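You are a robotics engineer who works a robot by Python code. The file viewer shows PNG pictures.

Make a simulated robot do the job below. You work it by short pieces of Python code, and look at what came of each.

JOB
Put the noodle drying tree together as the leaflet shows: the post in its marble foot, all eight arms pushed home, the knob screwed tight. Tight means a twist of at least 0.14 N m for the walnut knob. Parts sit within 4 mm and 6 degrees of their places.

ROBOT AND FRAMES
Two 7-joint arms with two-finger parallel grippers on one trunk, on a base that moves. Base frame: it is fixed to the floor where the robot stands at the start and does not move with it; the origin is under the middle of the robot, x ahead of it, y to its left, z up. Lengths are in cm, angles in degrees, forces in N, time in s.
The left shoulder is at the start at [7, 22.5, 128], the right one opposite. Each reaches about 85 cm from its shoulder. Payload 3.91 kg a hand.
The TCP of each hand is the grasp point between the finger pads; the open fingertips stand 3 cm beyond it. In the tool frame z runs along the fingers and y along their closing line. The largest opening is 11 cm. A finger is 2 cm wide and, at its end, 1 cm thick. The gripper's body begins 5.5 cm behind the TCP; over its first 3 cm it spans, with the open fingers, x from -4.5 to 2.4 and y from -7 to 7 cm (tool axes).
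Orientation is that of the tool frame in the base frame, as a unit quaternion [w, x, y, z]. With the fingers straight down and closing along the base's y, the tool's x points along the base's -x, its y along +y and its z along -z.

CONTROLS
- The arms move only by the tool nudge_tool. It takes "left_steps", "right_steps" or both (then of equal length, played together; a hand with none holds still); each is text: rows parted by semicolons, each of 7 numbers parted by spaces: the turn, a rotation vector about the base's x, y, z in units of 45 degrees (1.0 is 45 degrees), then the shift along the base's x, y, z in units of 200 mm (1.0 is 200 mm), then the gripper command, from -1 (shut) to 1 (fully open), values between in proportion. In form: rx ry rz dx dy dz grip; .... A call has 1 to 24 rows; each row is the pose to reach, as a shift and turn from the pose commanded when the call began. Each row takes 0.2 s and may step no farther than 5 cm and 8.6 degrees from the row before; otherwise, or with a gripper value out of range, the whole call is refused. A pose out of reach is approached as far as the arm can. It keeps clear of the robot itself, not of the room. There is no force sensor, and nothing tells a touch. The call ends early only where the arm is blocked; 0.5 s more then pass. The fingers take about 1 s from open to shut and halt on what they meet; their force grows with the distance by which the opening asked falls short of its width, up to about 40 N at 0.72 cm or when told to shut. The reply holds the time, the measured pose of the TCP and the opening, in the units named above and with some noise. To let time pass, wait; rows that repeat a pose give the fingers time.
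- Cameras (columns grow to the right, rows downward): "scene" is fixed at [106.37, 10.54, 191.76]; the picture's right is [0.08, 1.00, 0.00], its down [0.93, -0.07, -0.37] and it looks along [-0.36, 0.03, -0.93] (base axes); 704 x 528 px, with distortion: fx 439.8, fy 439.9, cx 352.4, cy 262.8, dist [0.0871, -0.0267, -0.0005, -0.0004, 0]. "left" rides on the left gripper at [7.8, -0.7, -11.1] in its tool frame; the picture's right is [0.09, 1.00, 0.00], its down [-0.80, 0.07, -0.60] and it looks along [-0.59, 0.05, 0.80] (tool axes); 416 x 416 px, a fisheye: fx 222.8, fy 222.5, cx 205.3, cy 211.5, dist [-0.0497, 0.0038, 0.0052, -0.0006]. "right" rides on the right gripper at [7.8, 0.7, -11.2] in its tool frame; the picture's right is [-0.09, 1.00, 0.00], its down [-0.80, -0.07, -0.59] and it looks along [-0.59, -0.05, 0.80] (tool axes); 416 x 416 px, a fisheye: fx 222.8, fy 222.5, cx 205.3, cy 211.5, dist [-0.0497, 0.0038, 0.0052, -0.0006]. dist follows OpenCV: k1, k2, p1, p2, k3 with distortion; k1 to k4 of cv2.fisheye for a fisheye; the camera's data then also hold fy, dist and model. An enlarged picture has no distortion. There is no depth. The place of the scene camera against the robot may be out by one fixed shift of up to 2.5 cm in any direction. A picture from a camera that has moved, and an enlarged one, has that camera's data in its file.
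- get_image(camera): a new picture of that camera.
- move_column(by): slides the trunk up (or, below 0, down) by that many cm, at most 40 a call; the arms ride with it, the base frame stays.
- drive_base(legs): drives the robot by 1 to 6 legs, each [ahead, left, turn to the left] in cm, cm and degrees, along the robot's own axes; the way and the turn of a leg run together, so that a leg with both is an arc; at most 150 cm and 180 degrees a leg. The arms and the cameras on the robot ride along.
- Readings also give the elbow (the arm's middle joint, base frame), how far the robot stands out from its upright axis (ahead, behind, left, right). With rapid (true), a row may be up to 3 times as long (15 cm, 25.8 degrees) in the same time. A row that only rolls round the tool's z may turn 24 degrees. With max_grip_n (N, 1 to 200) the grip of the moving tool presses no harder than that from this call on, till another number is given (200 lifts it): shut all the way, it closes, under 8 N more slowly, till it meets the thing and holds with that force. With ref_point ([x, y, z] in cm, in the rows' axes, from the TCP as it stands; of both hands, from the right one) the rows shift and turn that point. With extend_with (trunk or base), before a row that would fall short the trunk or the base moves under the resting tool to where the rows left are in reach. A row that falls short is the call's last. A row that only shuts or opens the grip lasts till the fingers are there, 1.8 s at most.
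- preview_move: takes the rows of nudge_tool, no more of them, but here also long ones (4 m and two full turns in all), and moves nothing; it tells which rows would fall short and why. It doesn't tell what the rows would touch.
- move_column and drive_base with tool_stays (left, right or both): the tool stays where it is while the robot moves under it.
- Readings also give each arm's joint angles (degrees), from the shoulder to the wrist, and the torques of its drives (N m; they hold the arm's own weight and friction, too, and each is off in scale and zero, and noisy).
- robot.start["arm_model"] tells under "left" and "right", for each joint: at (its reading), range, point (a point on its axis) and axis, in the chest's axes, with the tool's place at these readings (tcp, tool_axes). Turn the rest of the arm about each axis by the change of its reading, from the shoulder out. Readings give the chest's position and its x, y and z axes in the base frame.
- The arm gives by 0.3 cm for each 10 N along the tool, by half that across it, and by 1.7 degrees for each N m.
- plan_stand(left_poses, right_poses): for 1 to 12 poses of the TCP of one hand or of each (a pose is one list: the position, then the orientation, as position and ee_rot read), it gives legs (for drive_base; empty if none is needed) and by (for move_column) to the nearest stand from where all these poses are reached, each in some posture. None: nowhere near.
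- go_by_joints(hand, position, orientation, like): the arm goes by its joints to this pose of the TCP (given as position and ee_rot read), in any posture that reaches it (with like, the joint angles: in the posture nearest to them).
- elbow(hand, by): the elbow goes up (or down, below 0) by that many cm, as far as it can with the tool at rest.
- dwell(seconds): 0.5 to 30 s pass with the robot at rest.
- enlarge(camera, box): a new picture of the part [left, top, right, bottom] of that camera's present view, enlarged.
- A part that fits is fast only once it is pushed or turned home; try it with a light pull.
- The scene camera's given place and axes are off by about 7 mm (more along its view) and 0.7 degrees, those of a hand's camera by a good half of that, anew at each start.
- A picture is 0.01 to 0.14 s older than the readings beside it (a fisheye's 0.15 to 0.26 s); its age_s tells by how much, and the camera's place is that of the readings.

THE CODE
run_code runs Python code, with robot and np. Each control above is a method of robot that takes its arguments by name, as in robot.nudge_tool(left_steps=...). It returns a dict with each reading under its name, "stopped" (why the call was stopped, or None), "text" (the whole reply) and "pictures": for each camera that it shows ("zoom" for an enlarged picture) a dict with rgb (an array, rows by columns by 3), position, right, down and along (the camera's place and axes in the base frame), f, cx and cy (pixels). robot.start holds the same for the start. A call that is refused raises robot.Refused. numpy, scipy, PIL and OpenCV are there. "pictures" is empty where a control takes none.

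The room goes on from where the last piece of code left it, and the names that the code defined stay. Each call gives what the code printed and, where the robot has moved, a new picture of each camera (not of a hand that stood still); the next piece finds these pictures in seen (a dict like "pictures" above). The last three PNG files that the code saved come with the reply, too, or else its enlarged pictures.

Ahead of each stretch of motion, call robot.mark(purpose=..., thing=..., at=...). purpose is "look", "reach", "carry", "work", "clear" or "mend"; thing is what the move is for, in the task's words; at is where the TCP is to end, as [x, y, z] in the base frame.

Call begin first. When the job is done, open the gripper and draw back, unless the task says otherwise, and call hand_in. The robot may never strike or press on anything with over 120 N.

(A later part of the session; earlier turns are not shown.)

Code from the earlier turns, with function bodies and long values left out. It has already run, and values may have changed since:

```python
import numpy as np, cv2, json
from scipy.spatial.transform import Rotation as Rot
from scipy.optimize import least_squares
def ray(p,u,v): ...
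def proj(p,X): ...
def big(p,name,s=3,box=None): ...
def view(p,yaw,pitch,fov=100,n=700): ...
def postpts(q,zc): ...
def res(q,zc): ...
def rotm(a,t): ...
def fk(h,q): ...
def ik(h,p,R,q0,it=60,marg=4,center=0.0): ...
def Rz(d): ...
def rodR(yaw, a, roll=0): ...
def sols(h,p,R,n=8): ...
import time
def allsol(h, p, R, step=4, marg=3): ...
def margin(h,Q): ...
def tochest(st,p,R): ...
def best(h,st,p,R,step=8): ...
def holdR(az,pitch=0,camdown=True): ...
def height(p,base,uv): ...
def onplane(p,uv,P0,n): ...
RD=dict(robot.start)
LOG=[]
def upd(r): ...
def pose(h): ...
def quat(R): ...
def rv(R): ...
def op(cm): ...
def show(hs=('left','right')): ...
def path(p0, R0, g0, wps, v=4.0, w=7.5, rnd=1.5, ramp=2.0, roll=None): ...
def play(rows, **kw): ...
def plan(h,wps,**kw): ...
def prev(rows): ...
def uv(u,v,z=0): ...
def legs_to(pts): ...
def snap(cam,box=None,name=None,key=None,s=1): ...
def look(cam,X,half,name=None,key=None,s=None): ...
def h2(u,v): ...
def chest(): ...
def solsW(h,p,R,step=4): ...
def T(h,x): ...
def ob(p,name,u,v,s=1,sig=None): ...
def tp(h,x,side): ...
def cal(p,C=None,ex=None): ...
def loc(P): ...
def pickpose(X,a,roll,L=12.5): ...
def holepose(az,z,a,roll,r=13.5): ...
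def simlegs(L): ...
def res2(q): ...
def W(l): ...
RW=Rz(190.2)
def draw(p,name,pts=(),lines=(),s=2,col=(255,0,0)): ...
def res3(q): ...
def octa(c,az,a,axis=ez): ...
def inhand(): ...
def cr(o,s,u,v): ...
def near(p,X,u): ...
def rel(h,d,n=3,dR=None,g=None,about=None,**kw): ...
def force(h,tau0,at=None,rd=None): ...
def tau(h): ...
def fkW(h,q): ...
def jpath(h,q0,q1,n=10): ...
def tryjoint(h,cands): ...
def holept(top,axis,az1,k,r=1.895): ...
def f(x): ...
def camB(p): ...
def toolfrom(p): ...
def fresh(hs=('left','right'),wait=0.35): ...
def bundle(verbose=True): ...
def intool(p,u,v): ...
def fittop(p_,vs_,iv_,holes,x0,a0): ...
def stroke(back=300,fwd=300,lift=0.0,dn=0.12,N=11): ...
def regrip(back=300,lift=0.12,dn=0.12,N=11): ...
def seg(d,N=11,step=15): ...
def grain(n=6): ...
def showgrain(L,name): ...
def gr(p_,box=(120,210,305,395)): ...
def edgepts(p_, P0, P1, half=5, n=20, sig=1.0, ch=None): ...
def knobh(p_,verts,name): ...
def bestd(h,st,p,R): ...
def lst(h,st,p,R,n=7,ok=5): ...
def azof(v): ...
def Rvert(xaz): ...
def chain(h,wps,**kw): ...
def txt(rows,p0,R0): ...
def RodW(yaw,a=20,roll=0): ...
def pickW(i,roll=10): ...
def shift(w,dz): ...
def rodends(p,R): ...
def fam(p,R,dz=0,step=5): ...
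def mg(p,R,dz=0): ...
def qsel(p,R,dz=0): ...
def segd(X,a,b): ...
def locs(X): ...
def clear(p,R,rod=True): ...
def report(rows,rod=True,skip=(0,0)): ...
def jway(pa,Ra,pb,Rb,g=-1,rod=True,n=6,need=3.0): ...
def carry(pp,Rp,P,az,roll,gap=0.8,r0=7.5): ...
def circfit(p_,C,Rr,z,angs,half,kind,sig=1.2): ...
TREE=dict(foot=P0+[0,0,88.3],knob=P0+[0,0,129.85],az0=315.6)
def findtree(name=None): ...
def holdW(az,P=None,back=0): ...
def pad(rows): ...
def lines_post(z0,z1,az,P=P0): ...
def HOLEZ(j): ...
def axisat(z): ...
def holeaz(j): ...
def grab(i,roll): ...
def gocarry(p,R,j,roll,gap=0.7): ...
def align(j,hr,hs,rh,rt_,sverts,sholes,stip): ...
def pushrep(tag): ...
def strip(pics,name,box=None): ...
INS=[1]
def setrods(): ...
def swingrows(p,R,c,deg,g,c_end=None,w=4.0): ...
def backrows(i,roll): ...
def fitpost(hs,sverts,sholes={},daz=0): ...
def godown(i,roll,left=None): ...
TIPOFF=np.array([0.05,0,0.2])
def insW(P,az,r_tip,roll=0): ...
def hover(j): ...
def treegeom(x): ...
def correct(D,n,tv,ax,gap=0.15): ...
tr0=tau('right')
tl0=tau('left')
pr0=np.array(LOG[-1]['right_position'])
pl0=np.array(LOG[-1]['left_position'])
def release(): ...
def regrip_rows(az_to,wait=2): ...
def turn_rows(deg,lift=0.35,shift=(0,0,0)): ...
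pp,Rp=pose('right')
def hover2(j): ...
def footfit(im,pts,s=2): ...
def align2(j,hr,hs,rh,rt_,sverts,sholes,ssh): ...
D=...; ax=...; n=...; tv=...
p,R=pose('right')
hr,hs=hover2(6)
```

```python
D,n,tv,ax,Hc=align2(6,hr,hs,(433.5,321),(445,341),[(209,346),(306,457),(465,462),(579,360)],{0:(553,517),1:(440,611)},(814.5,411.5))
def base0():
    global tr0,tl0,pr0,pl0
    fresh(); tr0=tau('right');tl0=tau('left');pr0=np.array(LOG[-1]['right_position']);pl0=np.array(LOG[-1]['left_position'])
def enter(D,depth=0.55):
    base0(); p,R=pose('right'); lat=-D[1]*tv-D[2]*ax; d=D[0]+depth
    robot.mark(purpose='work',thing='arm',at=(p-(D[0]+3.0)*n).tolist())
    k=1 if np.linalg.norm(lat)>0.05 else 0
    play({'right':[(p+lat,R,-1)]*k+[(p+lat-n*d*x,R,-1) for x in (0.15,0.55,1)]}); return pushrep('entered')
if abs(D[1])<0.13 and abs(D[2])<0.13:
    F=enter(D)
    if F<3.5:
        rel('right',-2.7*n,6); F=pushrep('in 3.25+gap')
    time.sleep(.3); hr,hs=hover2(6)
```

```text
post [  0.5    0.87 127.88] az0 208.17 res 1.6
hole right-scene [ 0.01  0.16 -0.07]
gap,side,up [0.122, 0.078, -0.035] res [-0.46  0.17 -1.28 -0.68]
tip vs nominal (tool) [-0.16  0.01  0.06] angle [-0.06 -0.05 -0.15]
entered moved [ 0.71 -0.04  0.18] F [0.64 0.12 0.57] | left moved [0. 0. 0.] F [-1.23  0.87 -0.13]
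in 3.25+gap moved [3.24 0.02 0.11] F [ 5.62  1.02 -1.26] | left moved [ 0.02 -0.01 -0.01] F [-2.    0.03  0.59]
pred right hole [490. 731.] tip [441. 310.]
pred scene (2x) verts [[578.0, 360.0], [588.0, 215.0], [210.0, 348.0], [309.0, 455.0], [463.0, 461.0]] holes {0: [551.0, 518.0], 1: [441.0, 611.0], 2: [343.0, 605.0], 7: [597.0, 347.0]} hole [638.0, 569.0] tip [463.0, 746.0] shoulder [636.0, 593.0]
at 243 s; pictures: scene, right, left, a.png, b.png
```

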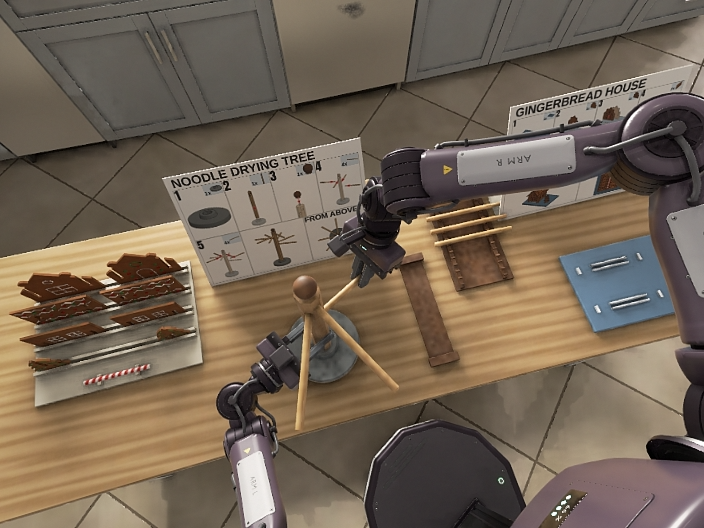

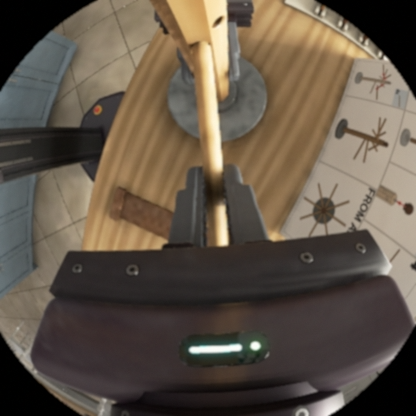

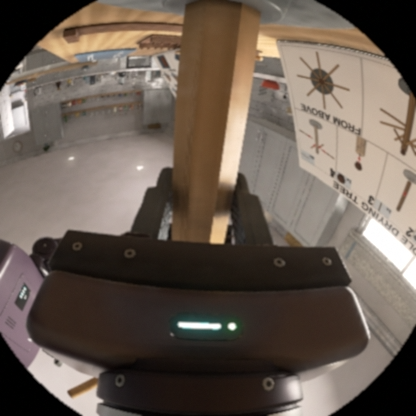

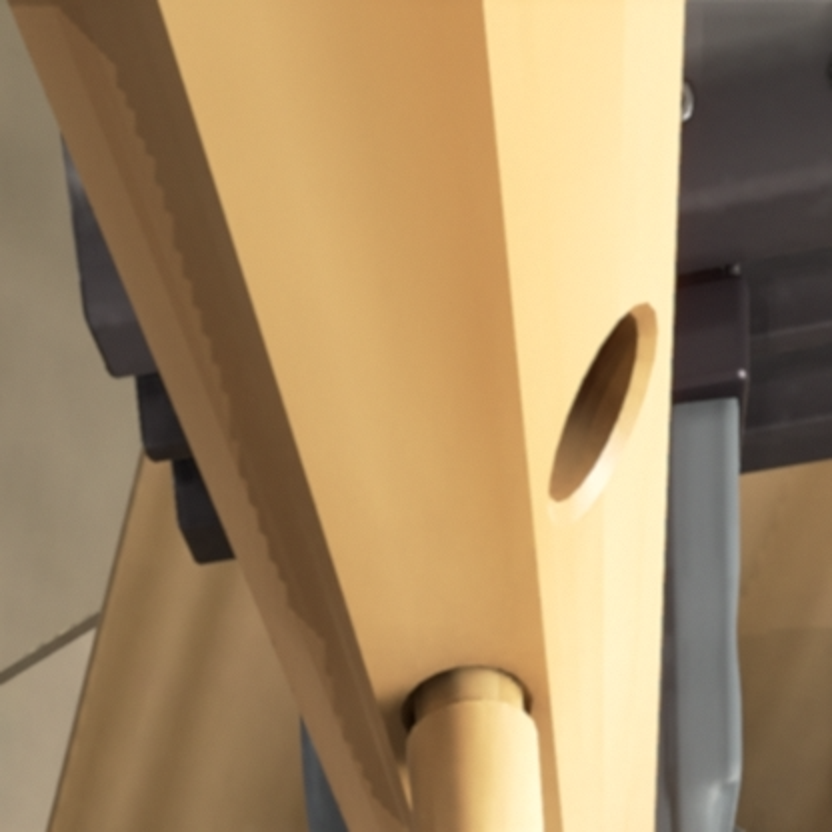

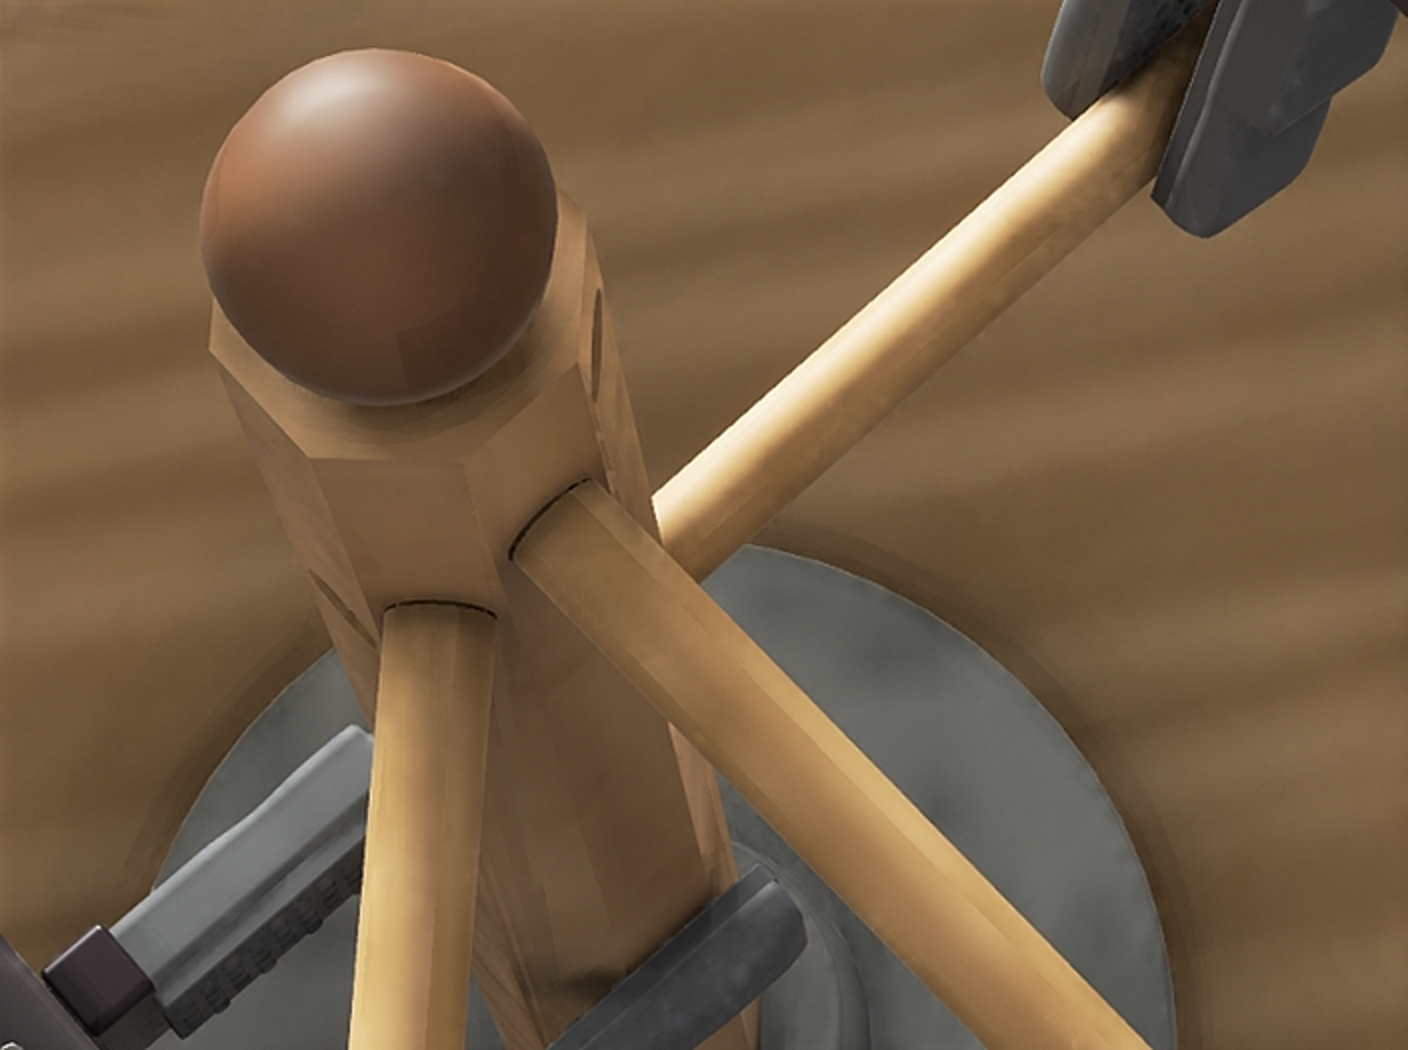

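```python
def squeeze(dr,dl,k=3):
    fresh(); p,R=pose('right'); q,Q=pose('left'); ts=np.arange(1,k+1)/k
    play({'right':[(p-n*dr*t,R,-1) for t in ts],'left':[(q+n*dl*t,Q,-1) for t in ts]}); time.sleep(.3)
squeeze(0.5,0.15); F=pushrep('sq1'); hr,hs=hover2(6); print(rv(pose('right')[1]@insW(axisat(112),holeaz(6),0,4)[1].T))
```

```text
sq1 moved [3.37 0.01 0.19] F [11.79  1.57 -2.04] | left moved [ 0.02 -0.05 -0.06] F [-7.09 -1.72  0.29]
pred right hole [485. 737.] tip [441. 310.]
pred scene (2x) verts [[578.0, 360.0], [588.0, 215.0], [210.0, 348.0], [309.0, 455.0], [463.0, 461.0]] holes {0: [551.0, 518.0], 1: [441.0, 611.0], 2: [343.0, 605.0], 7: [597.0, 347.0]} hole [638.0, 569.0] tip [458.0, 748.0] shoulder [630.0, 594.0]
[ 0.63 -0.15  0.14]
at 244 s; pictures: scene, left, a.png, b.png
```

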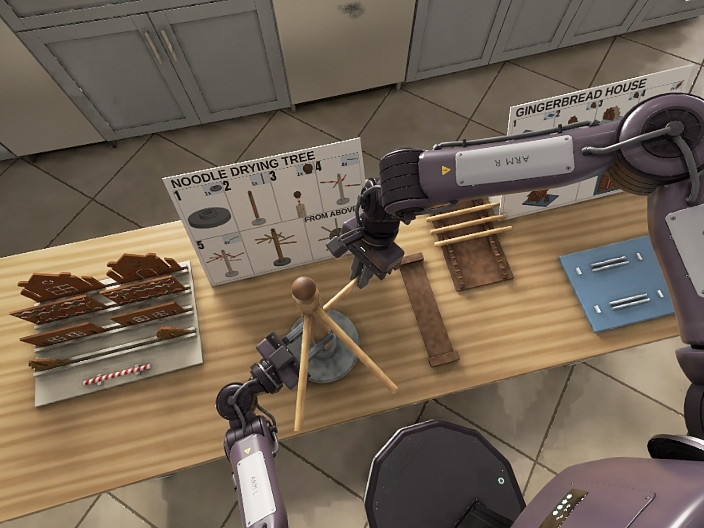

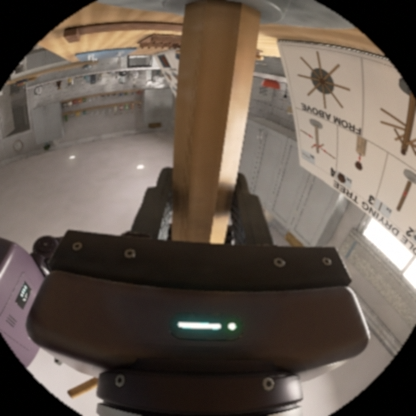

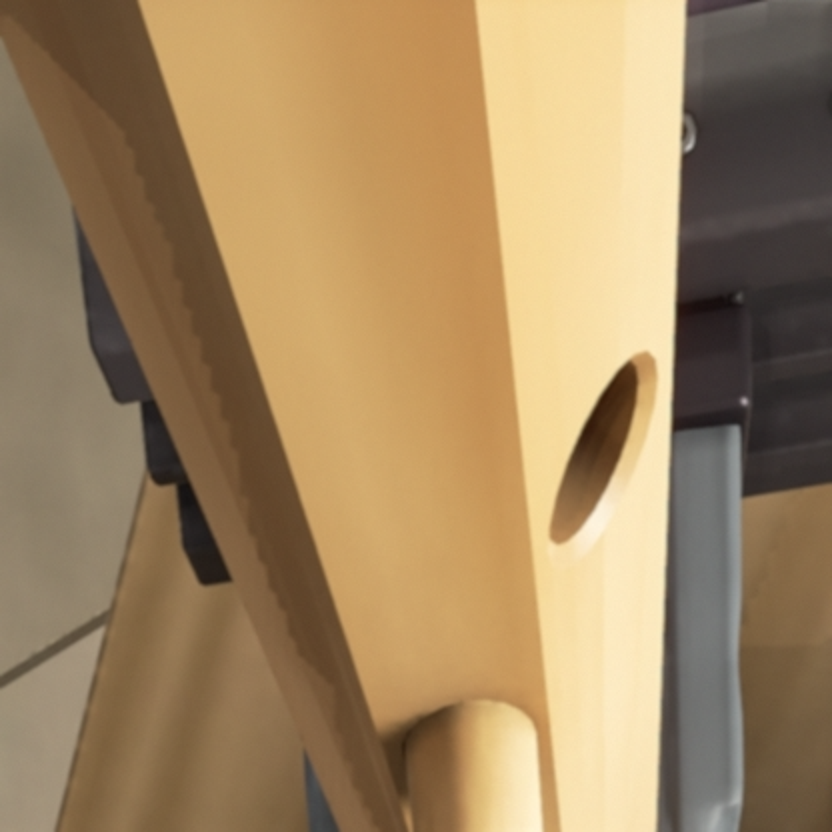

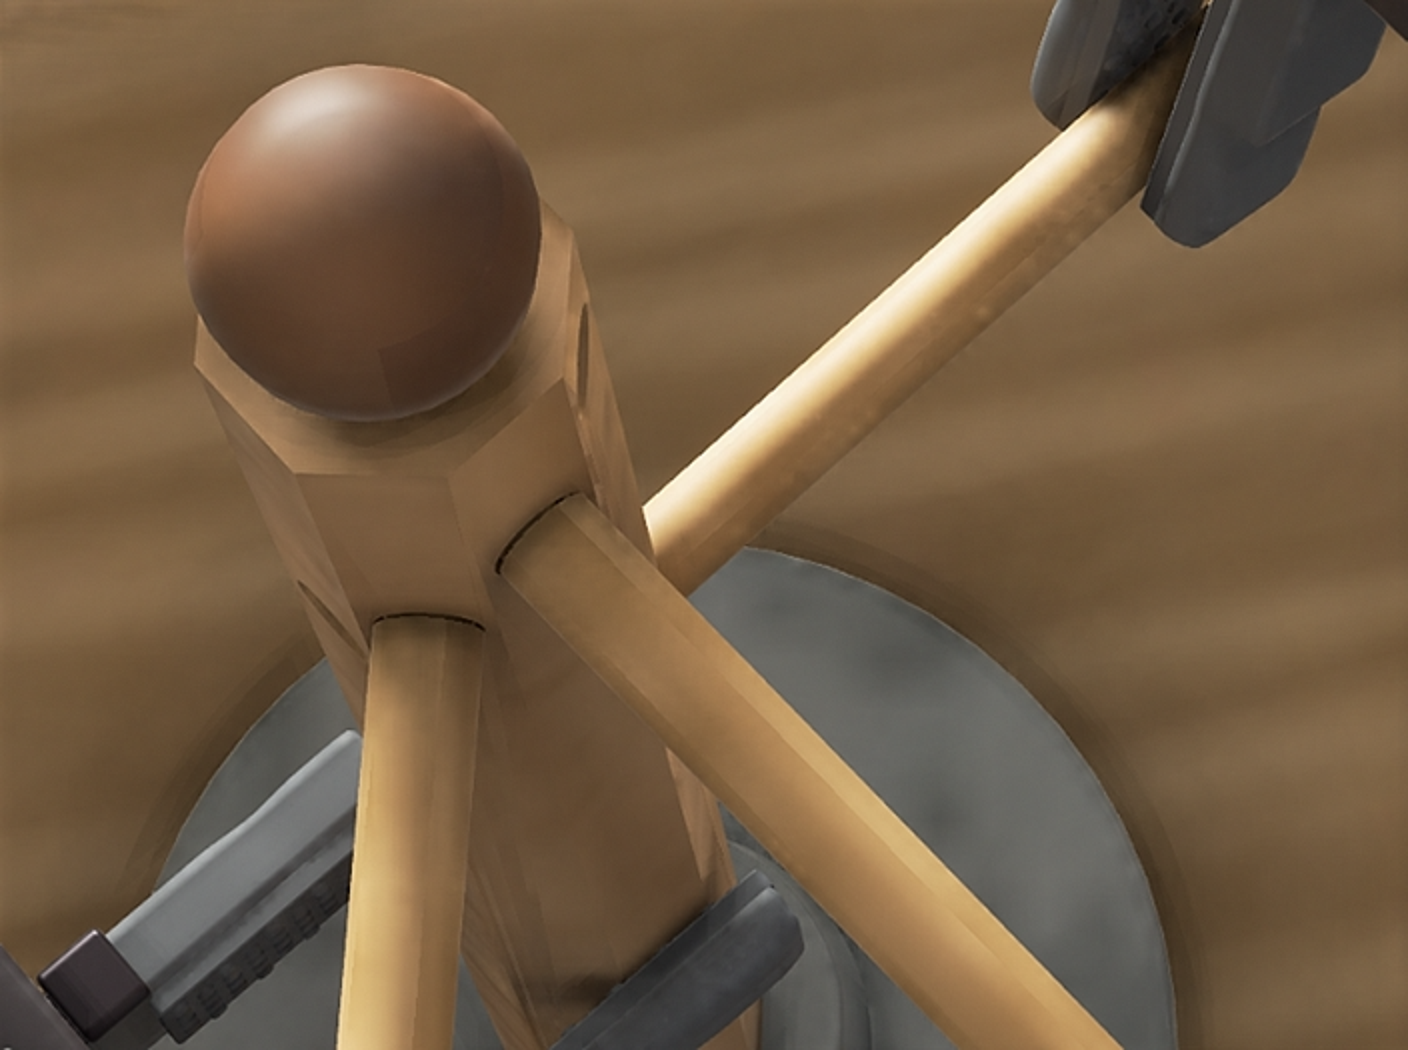

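```python
squeeze(0.9,0.45); F=pushrep('sq2'); upd(robot.dwell(seconds=0.5)); F=pushrep('sq2'); hr,hs=hover2(6)
```

```text
sq2 moved [ 3.66 -0.09  0.13] F [22.6   1.25 -1.98] | left moved [ 0.3  -0.08  0.09] F [-21.28   3.88  -4.72]
sq2 moved [ 3.69 -0.06  0.12] F [22.77  1.   -2.3 ] | left moved [ 0.33 -0.07  0.08] F [-20.89   4.6   -5.27]
pred right hole [476. 797.] tip [441. 310.]
pred scene (2x) verts [[578.0, 360.0], [588.0, 215.0], [210.0, 348.0], [309.0, 455.0], [463.0, 461.0]] holes {0: [551.0, 518.0], 1: [441.0, 611.0], 2: [343.0, 605.0], 7: [597.0, 347.0]} hole [638.0, 569.0] tip [422.0, 770.0] shoulder [595.0, 616.0]
at 245 s; pictures: scene, right, left, a.png, b.png
```

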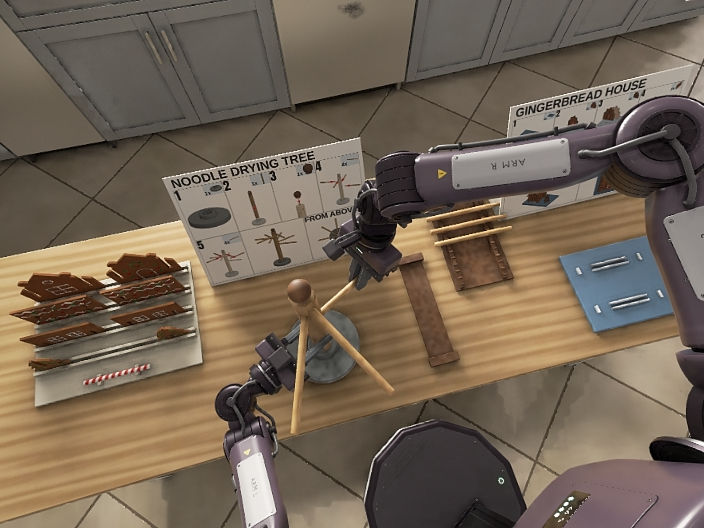

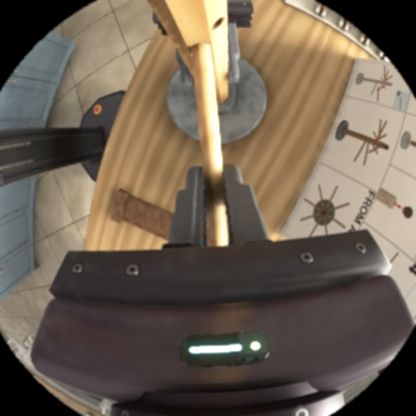

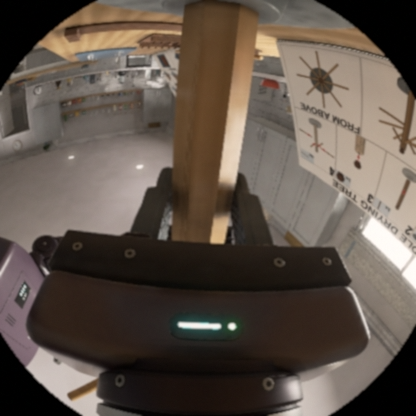

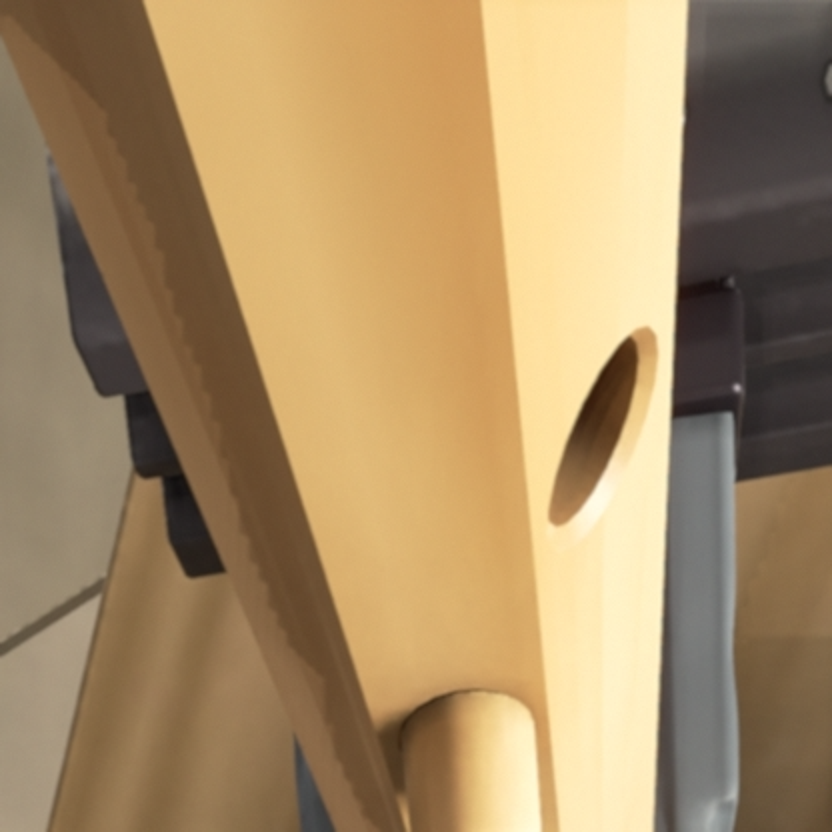

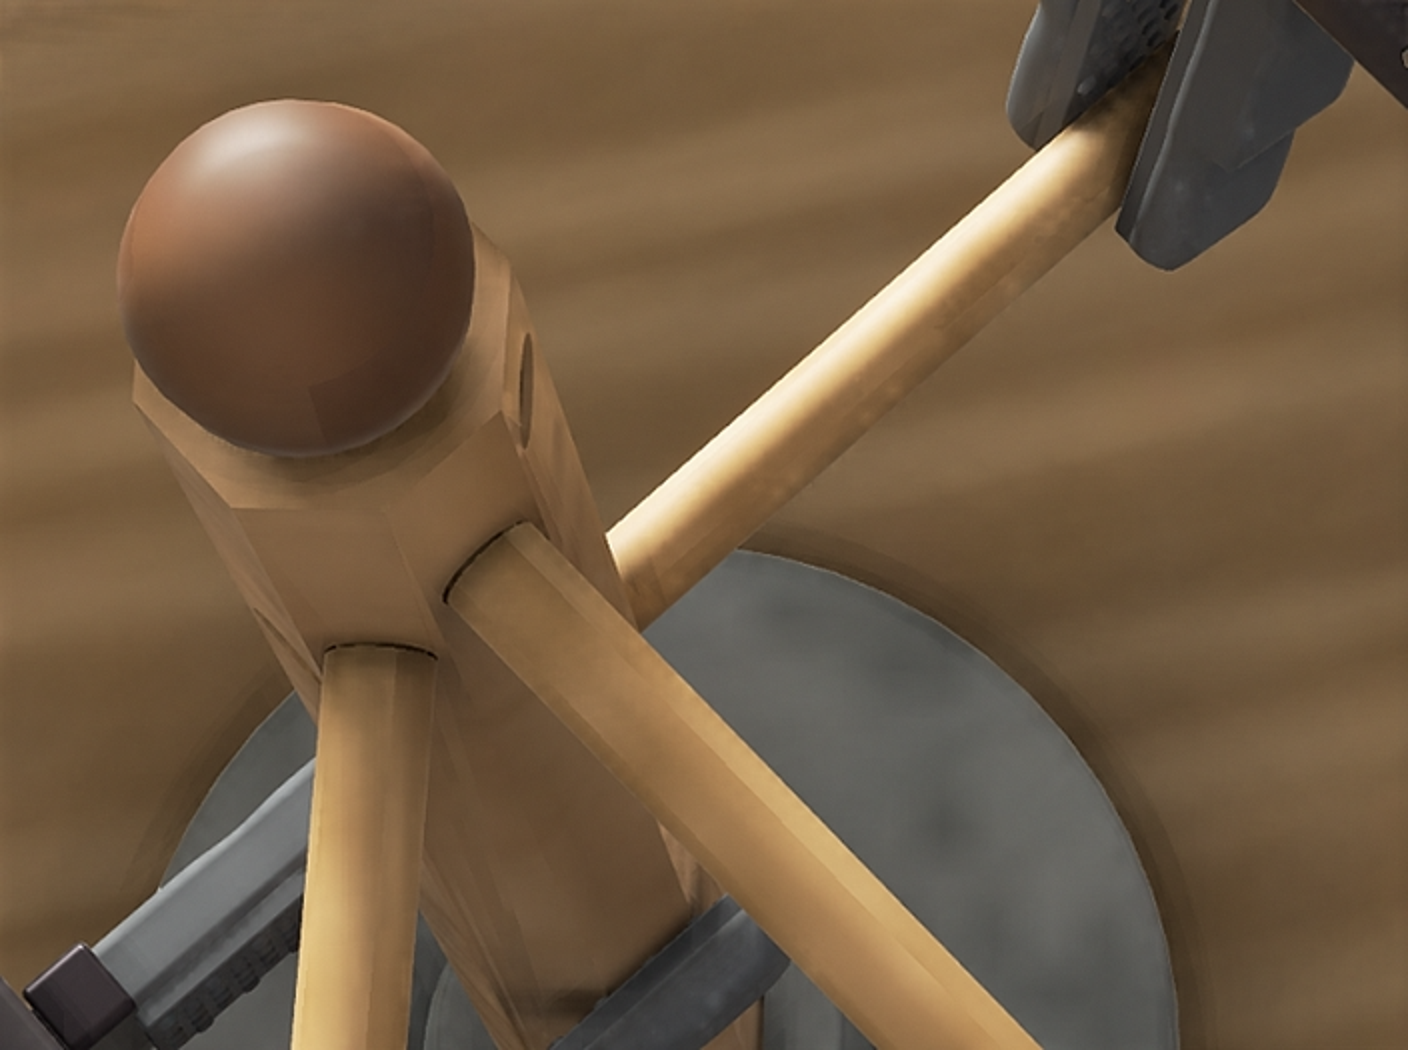

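```python
squeeze(-2.1,-0.6,5); upd(robot.dwell(seconds=0.5)); F=pushrep('pull'); hr,hs=hover2(6)
```

```text
pull moved [2.99 0.15 0.12] F [-1.87  1.7   2.97] | left moved [ 0.04 -0.18 -0.02] F [-1.72  3.47 -3.45]
pred right hole [487. 697.] tip [441. 310.]
pred scene (2x) verts [[578.0, 360.0], [588.0, 215.0], [210.0, 348.0], [309.0, 455.0], [463.0, 461.0]] holes {0: [551.0, 518.0], 1: [441.0, 611.0], 2: [343.0, 605.0], 7: [597.0, 347.0]} hole [638.0, 569.0] tip [473.0, 749.0] shoulder [644.0, 595.0]
at 247 s; pictures: scene, right, left, a.png, b.png
```

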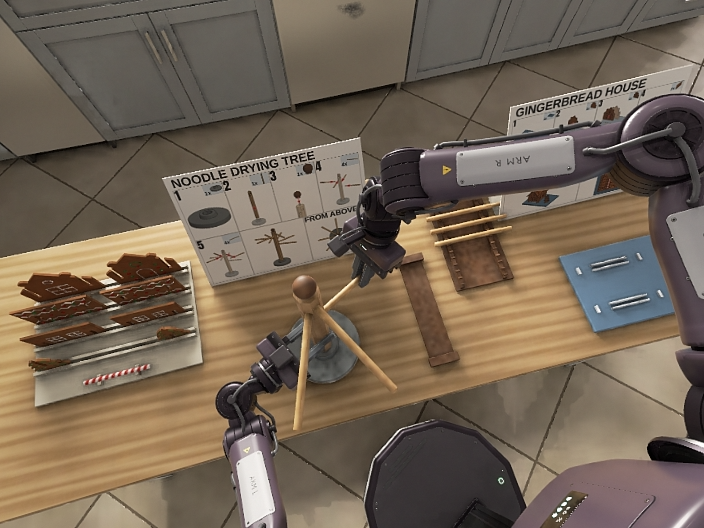

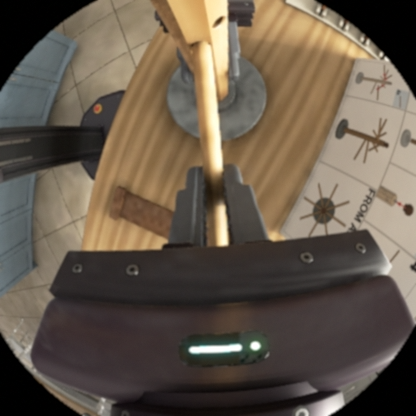

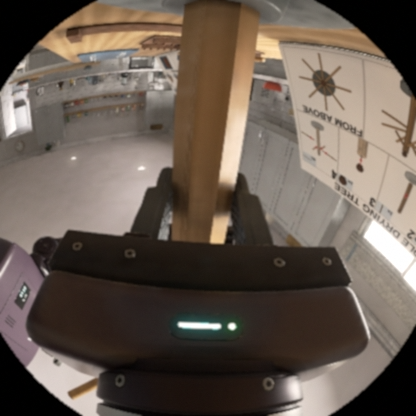

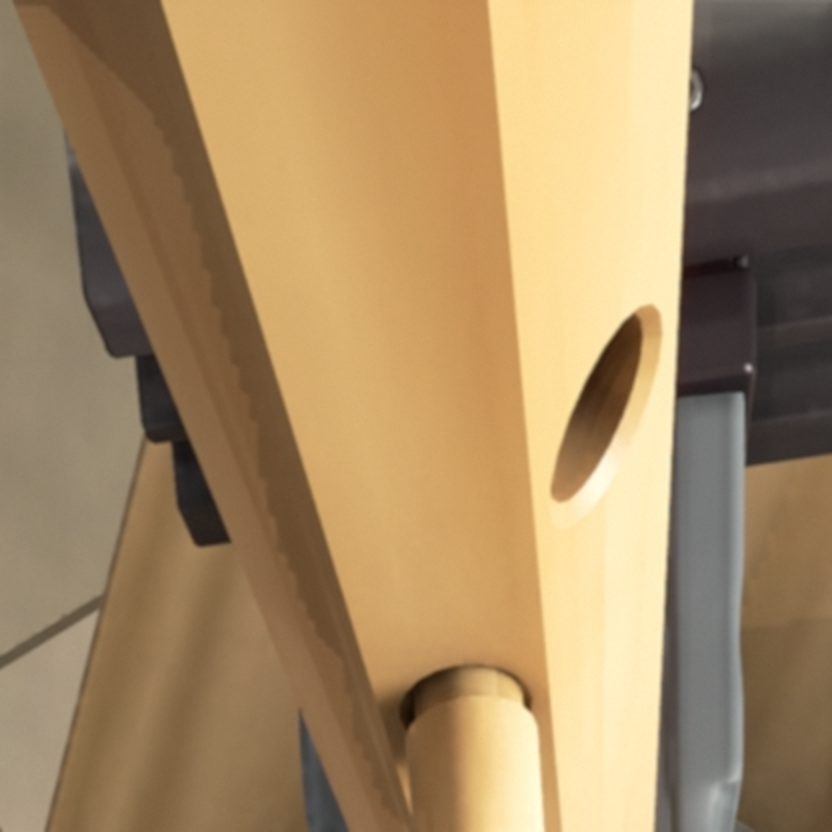

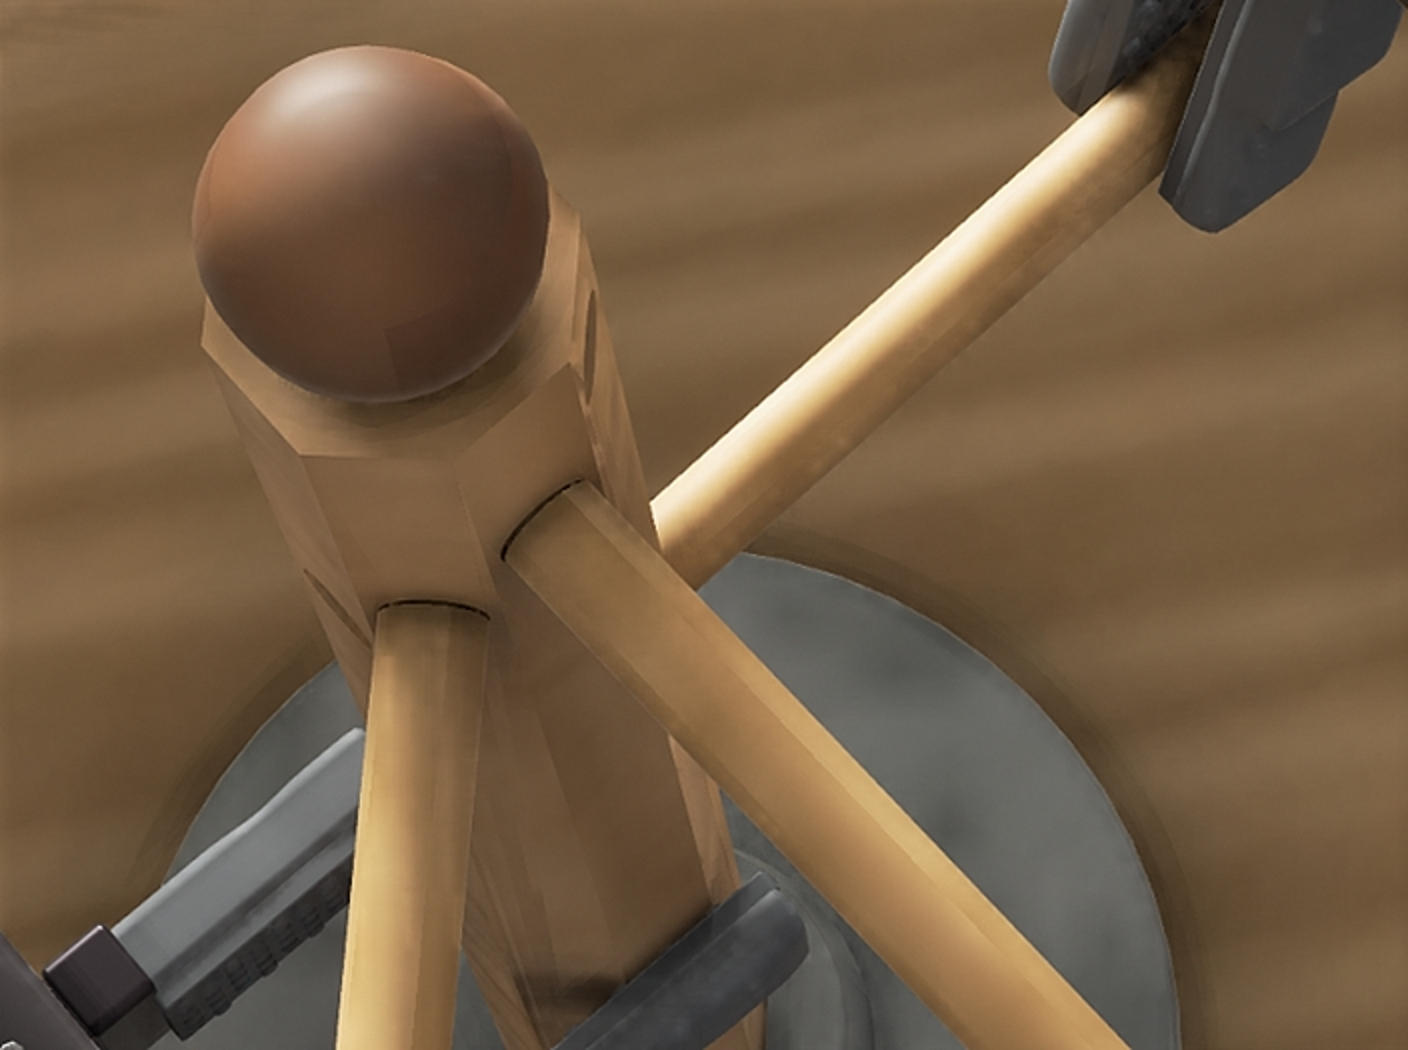

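```python
fresh(); p,R=pose('right'); robot.mark(purpose='work',thing='arm',at=(p-0.4*n).tolist())
rel('right',-0.65*n,3); F=pushrep('home'); time.sleep(.4); hr,hs=hover2(6); import shutil; shutil.copy('a.png','c.png')
release(); INS.append(6); setrods(); upd(robot.dwell(seconds=0.5)) if False else None
hr=snap('right',[168,20,240,92]); big(hr,'a.png',2); a,b=findtree(); big(b,'b.png',1)
```

```text
home moved [ 3.27 -0.    0.1 ] F [4.73 2.02 0.12] | left moved [ 0.09 -0.2  -0.03] F [-3.49  2.07 -2.65]
pred right hole [499. 734.] tip [441. 310.]
pred scene (2x) verts [[578.0, 360.0], [588.0, 215.0], [210.0, 348.0], [309.0, 455.0], [463.0, 461.0]] holes {0: [551.0, 518.0], 1: [441.0, 611.0], 2: [343.0, 605.0], 7: [597.0, 347.0]} hole [638.0, 569.0] tip [465.0, 758.0] shoulder [636.0, 603.0]
foot [ 0.41  0.85 88.  ] 1.85 knob [  0.28   0.84 129.85] 0.79
at 250 s; pictures: scene, right, left, c.png, a.png, b.png
```

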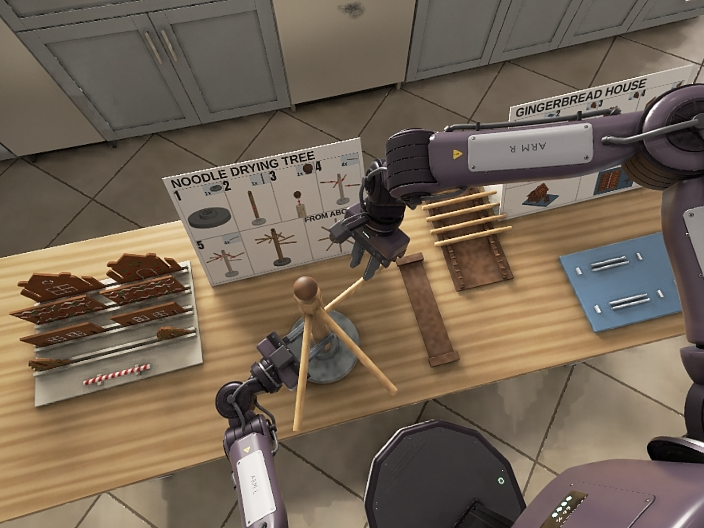

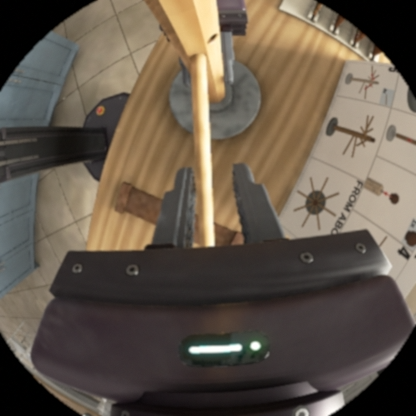

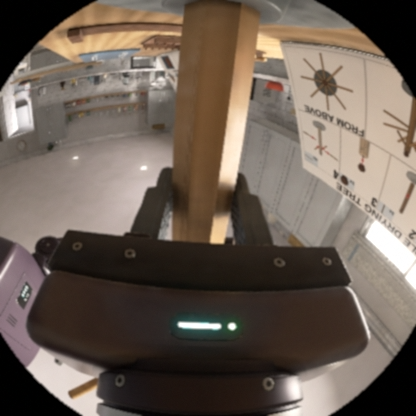

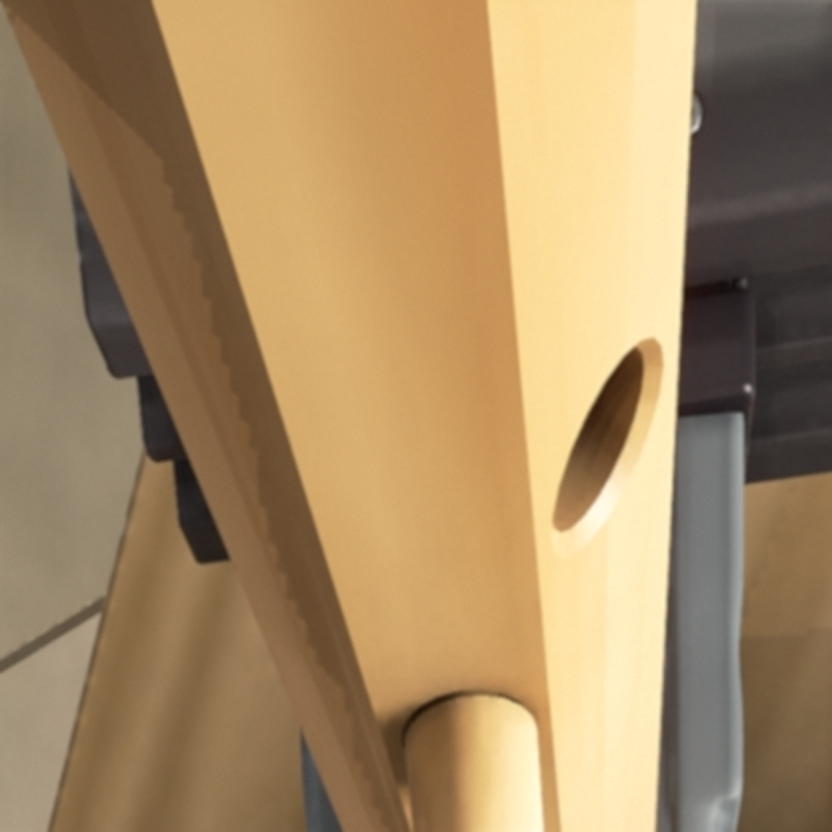

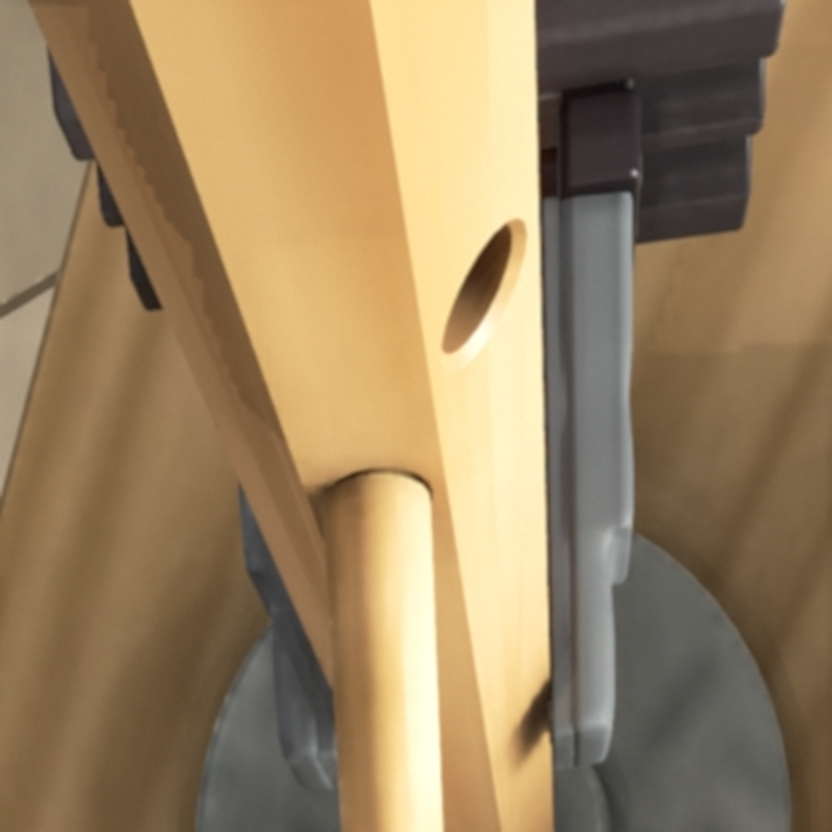

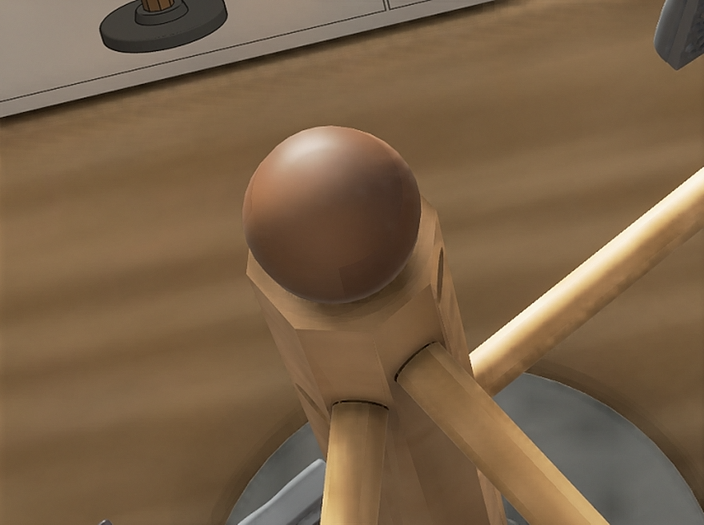

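```python
TREE['foot']=TREE['foot']+RW@np.array([0.12,0,0])
fitpost(b,[(246,272),(294,329),(372,333),(430,284)],{-1:(441,273)},-1); setrods()
def fetch(i,roll):
    fresh(); rr=backrows(i,roll); t=prev({'right':rr})['text']
    if 'every row' not in t: print(t); return False
    robot.mark(purpose='reach',thing='arm',at=pickW(i,roll)[0].tolist()); play({'right':rr})
    if not godown(i,roll): return False
    grab(i,roll); return 0.95<RD['right_opening']<1.25
if fetch(4,10):
    big(snap('right',[120,0,300,180]),'c.png',1)
    fresh(); pp,Rp=pose('right')
    if gocarry(pp,Rp,-1,18,gap=0.5):
        upd(robot.dwell(seconds=0.5)); hr,hs=hover2(-1)
```

```text
post [  0.35   0.83 127.88] az0 207.16 res 2.7 tilt 0.26 holes [207, 162, 117, 72, 27, 342, 297, 252]
  bulge [3 0 6] clear 2.7 [ 111.   36. -119.   86.  -60.   33. -123.] [  80.   44. -122.   69.  -64.  -12.   63.]
30 {'post': 6.7, 'rods': 2.5, 'N': 10.5, 'G': 13.6, 'rack': 3.9}
every row is in reach
pick error [-0.03 -0.27 -0.24]
grip 1.1 [-0.12 -0.11  0.04]
  bulge [ 0 -3  0] clear 3.3 [  80.   39. -124.   64.  -64.   -9.   65.] [ 129.   67. -115.  129.  -63.   27.  -60.]
31 {'post': 6.5, 'rods': 2.9, 'N': 12.4, 'G': 6.3, 'rack': 5.0}
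every row is in reach
pred right hole [443. 194.] tip [441. 310.]
pred scene (2x) verts [[570.0, 436.0], [582.0, 290.0], [202.0, 416.0], [299.0, 526.0], [452.0, 534.0]] holes {0: [541.0, 591.0], 1: [430.0, 681.0], 2: [334.0, 673.0], 7: [590.0, 421.0]} hole [590.0, 421.0] tip [650.0, 438.0] shoulder [923.0, 451.0]
at 266 s; pictures: scene, right, left, c.png, a.png, b.png
```

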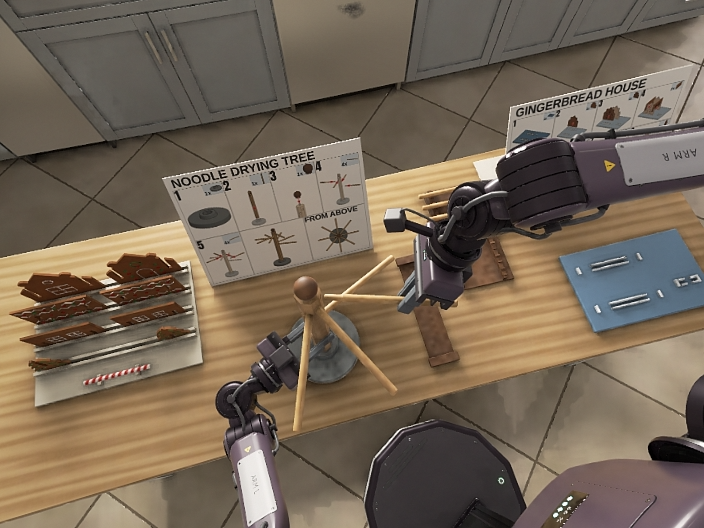

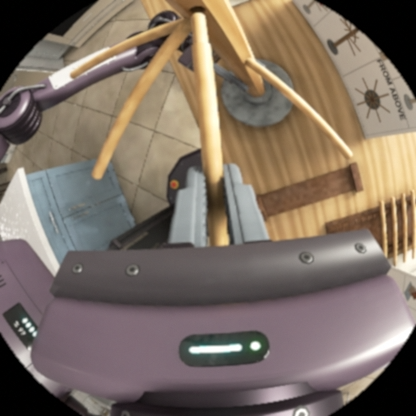

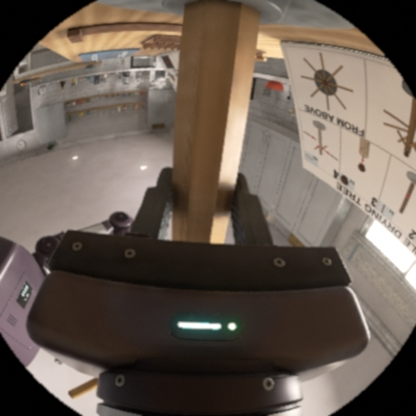

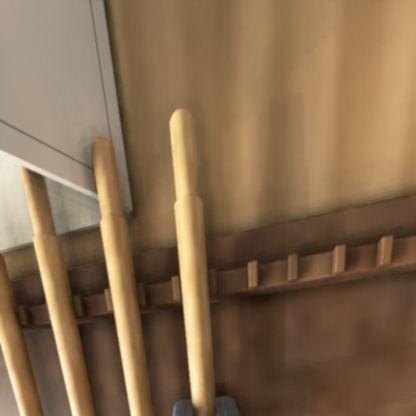

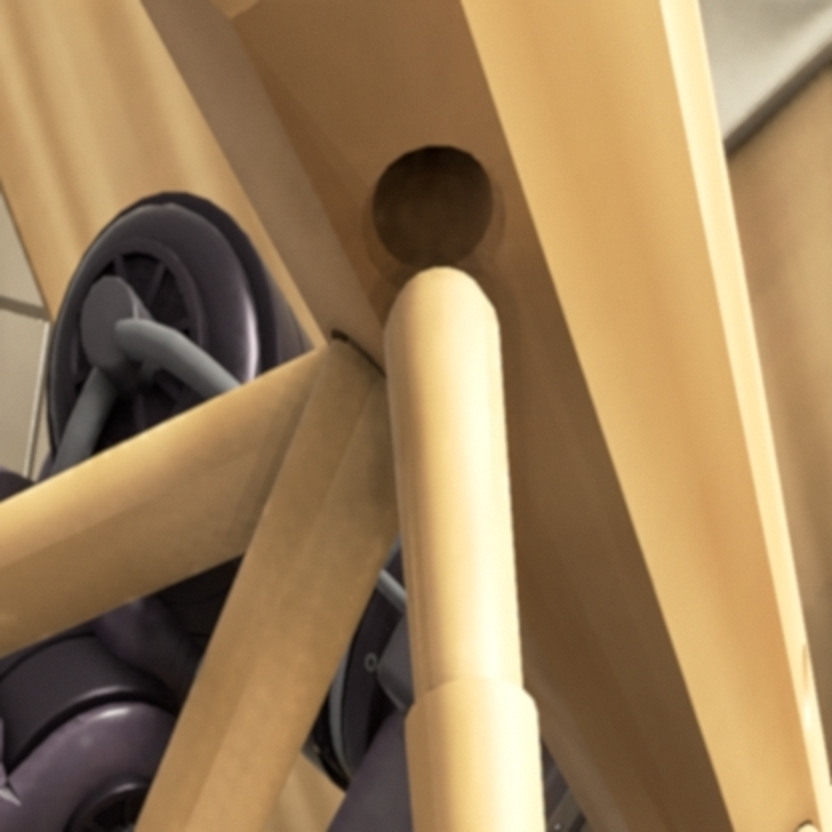

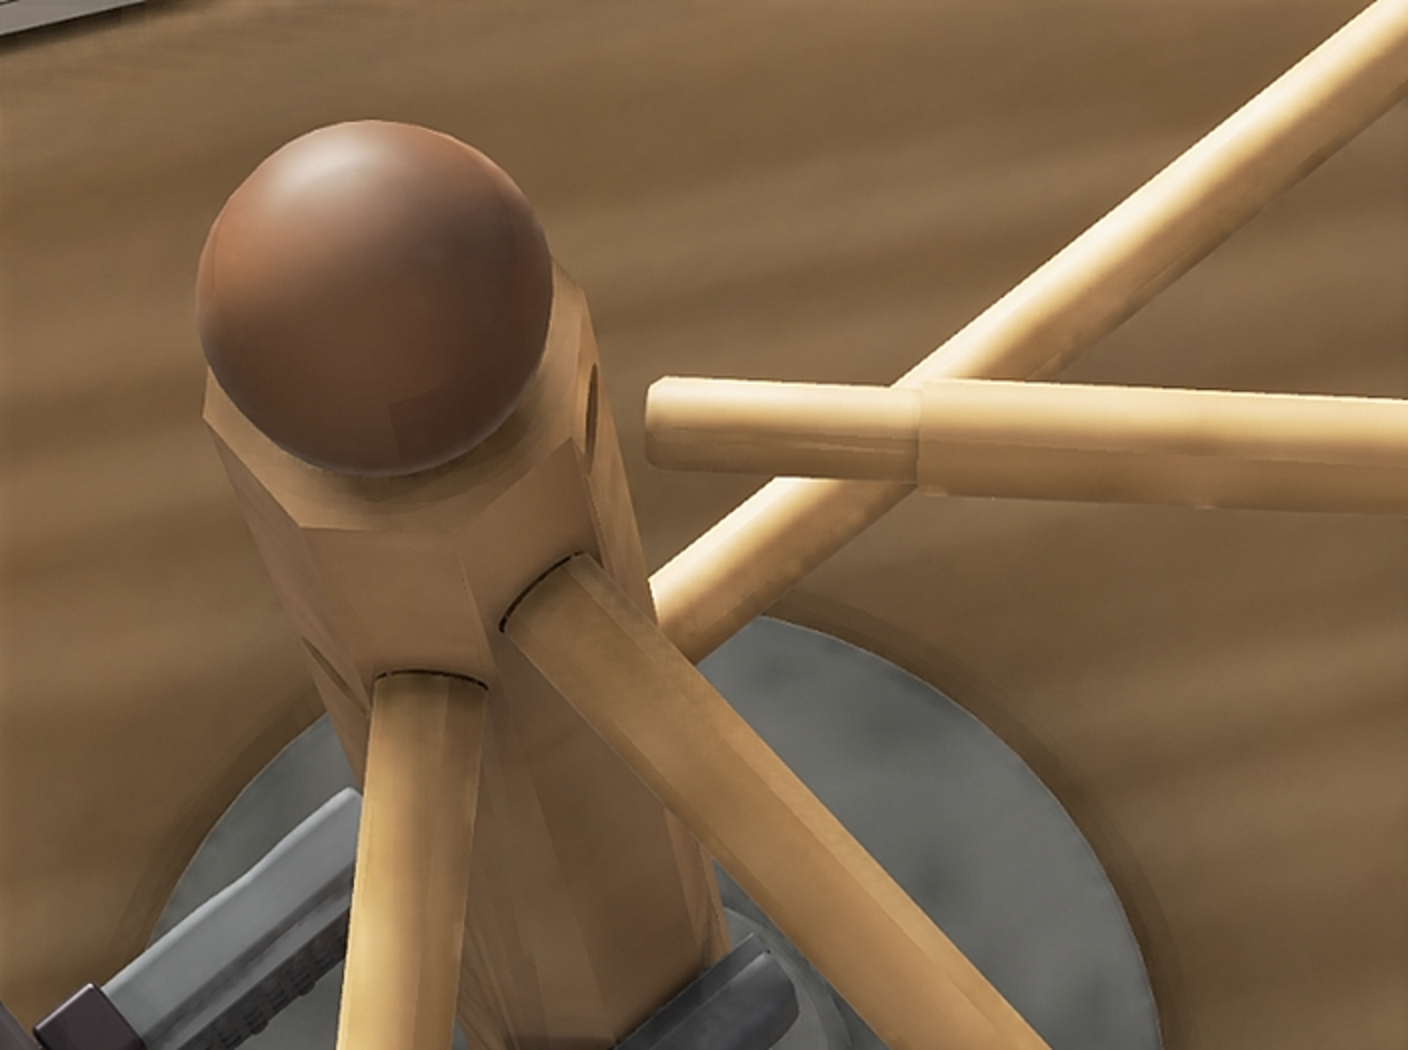

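```python
D,n,tv,ax,Hc=align2(-1,hr,hs,(433.5,222),(442,316),[(202,417),(299,527),(456,536),(571,437),(583,292)],{0:(543,591),1:(430,682),7:(591,419)},(922,435))
fresh(); p,R=pose('right'); robot.mark(purpose='work',thing='arm',at=(p-3.5*n).tolist())
correct(D,n,tv,ax,gap=0.15); hr,hs=hover2(-1)
```

```text
post [  0.34   0.82 127.88] az0 207.29 res 1.4
hole right-scene [ 0.12  0.08 -0.04]
gap,side,up [0.631, 0.021, 0.027] res [ 0.16 -0.15  0.4   0.53]
tip vs nominal (tool) [-0.01  0.01  0.09] angle [-0.24  0.03  0.24]
pred right hole [443. 274.] tip [441. 310.]
pred scene (2x) verts [[571.0, 436.0], [583.0, 291.0], [203.0, 417.0], [300.0, 527.0], [454.0, 535.0]] holes {0: [542.0, 592.0], 1: [431.0, 682.0], 2: [334.0, 673.0], 7: [591.0, 422.0]} hole [591.0, 422.0] tip [611.0, 427.0] shoulder [884.0, 441.0]
at 267 s; pictures: scene, right, a.png, b.png
```

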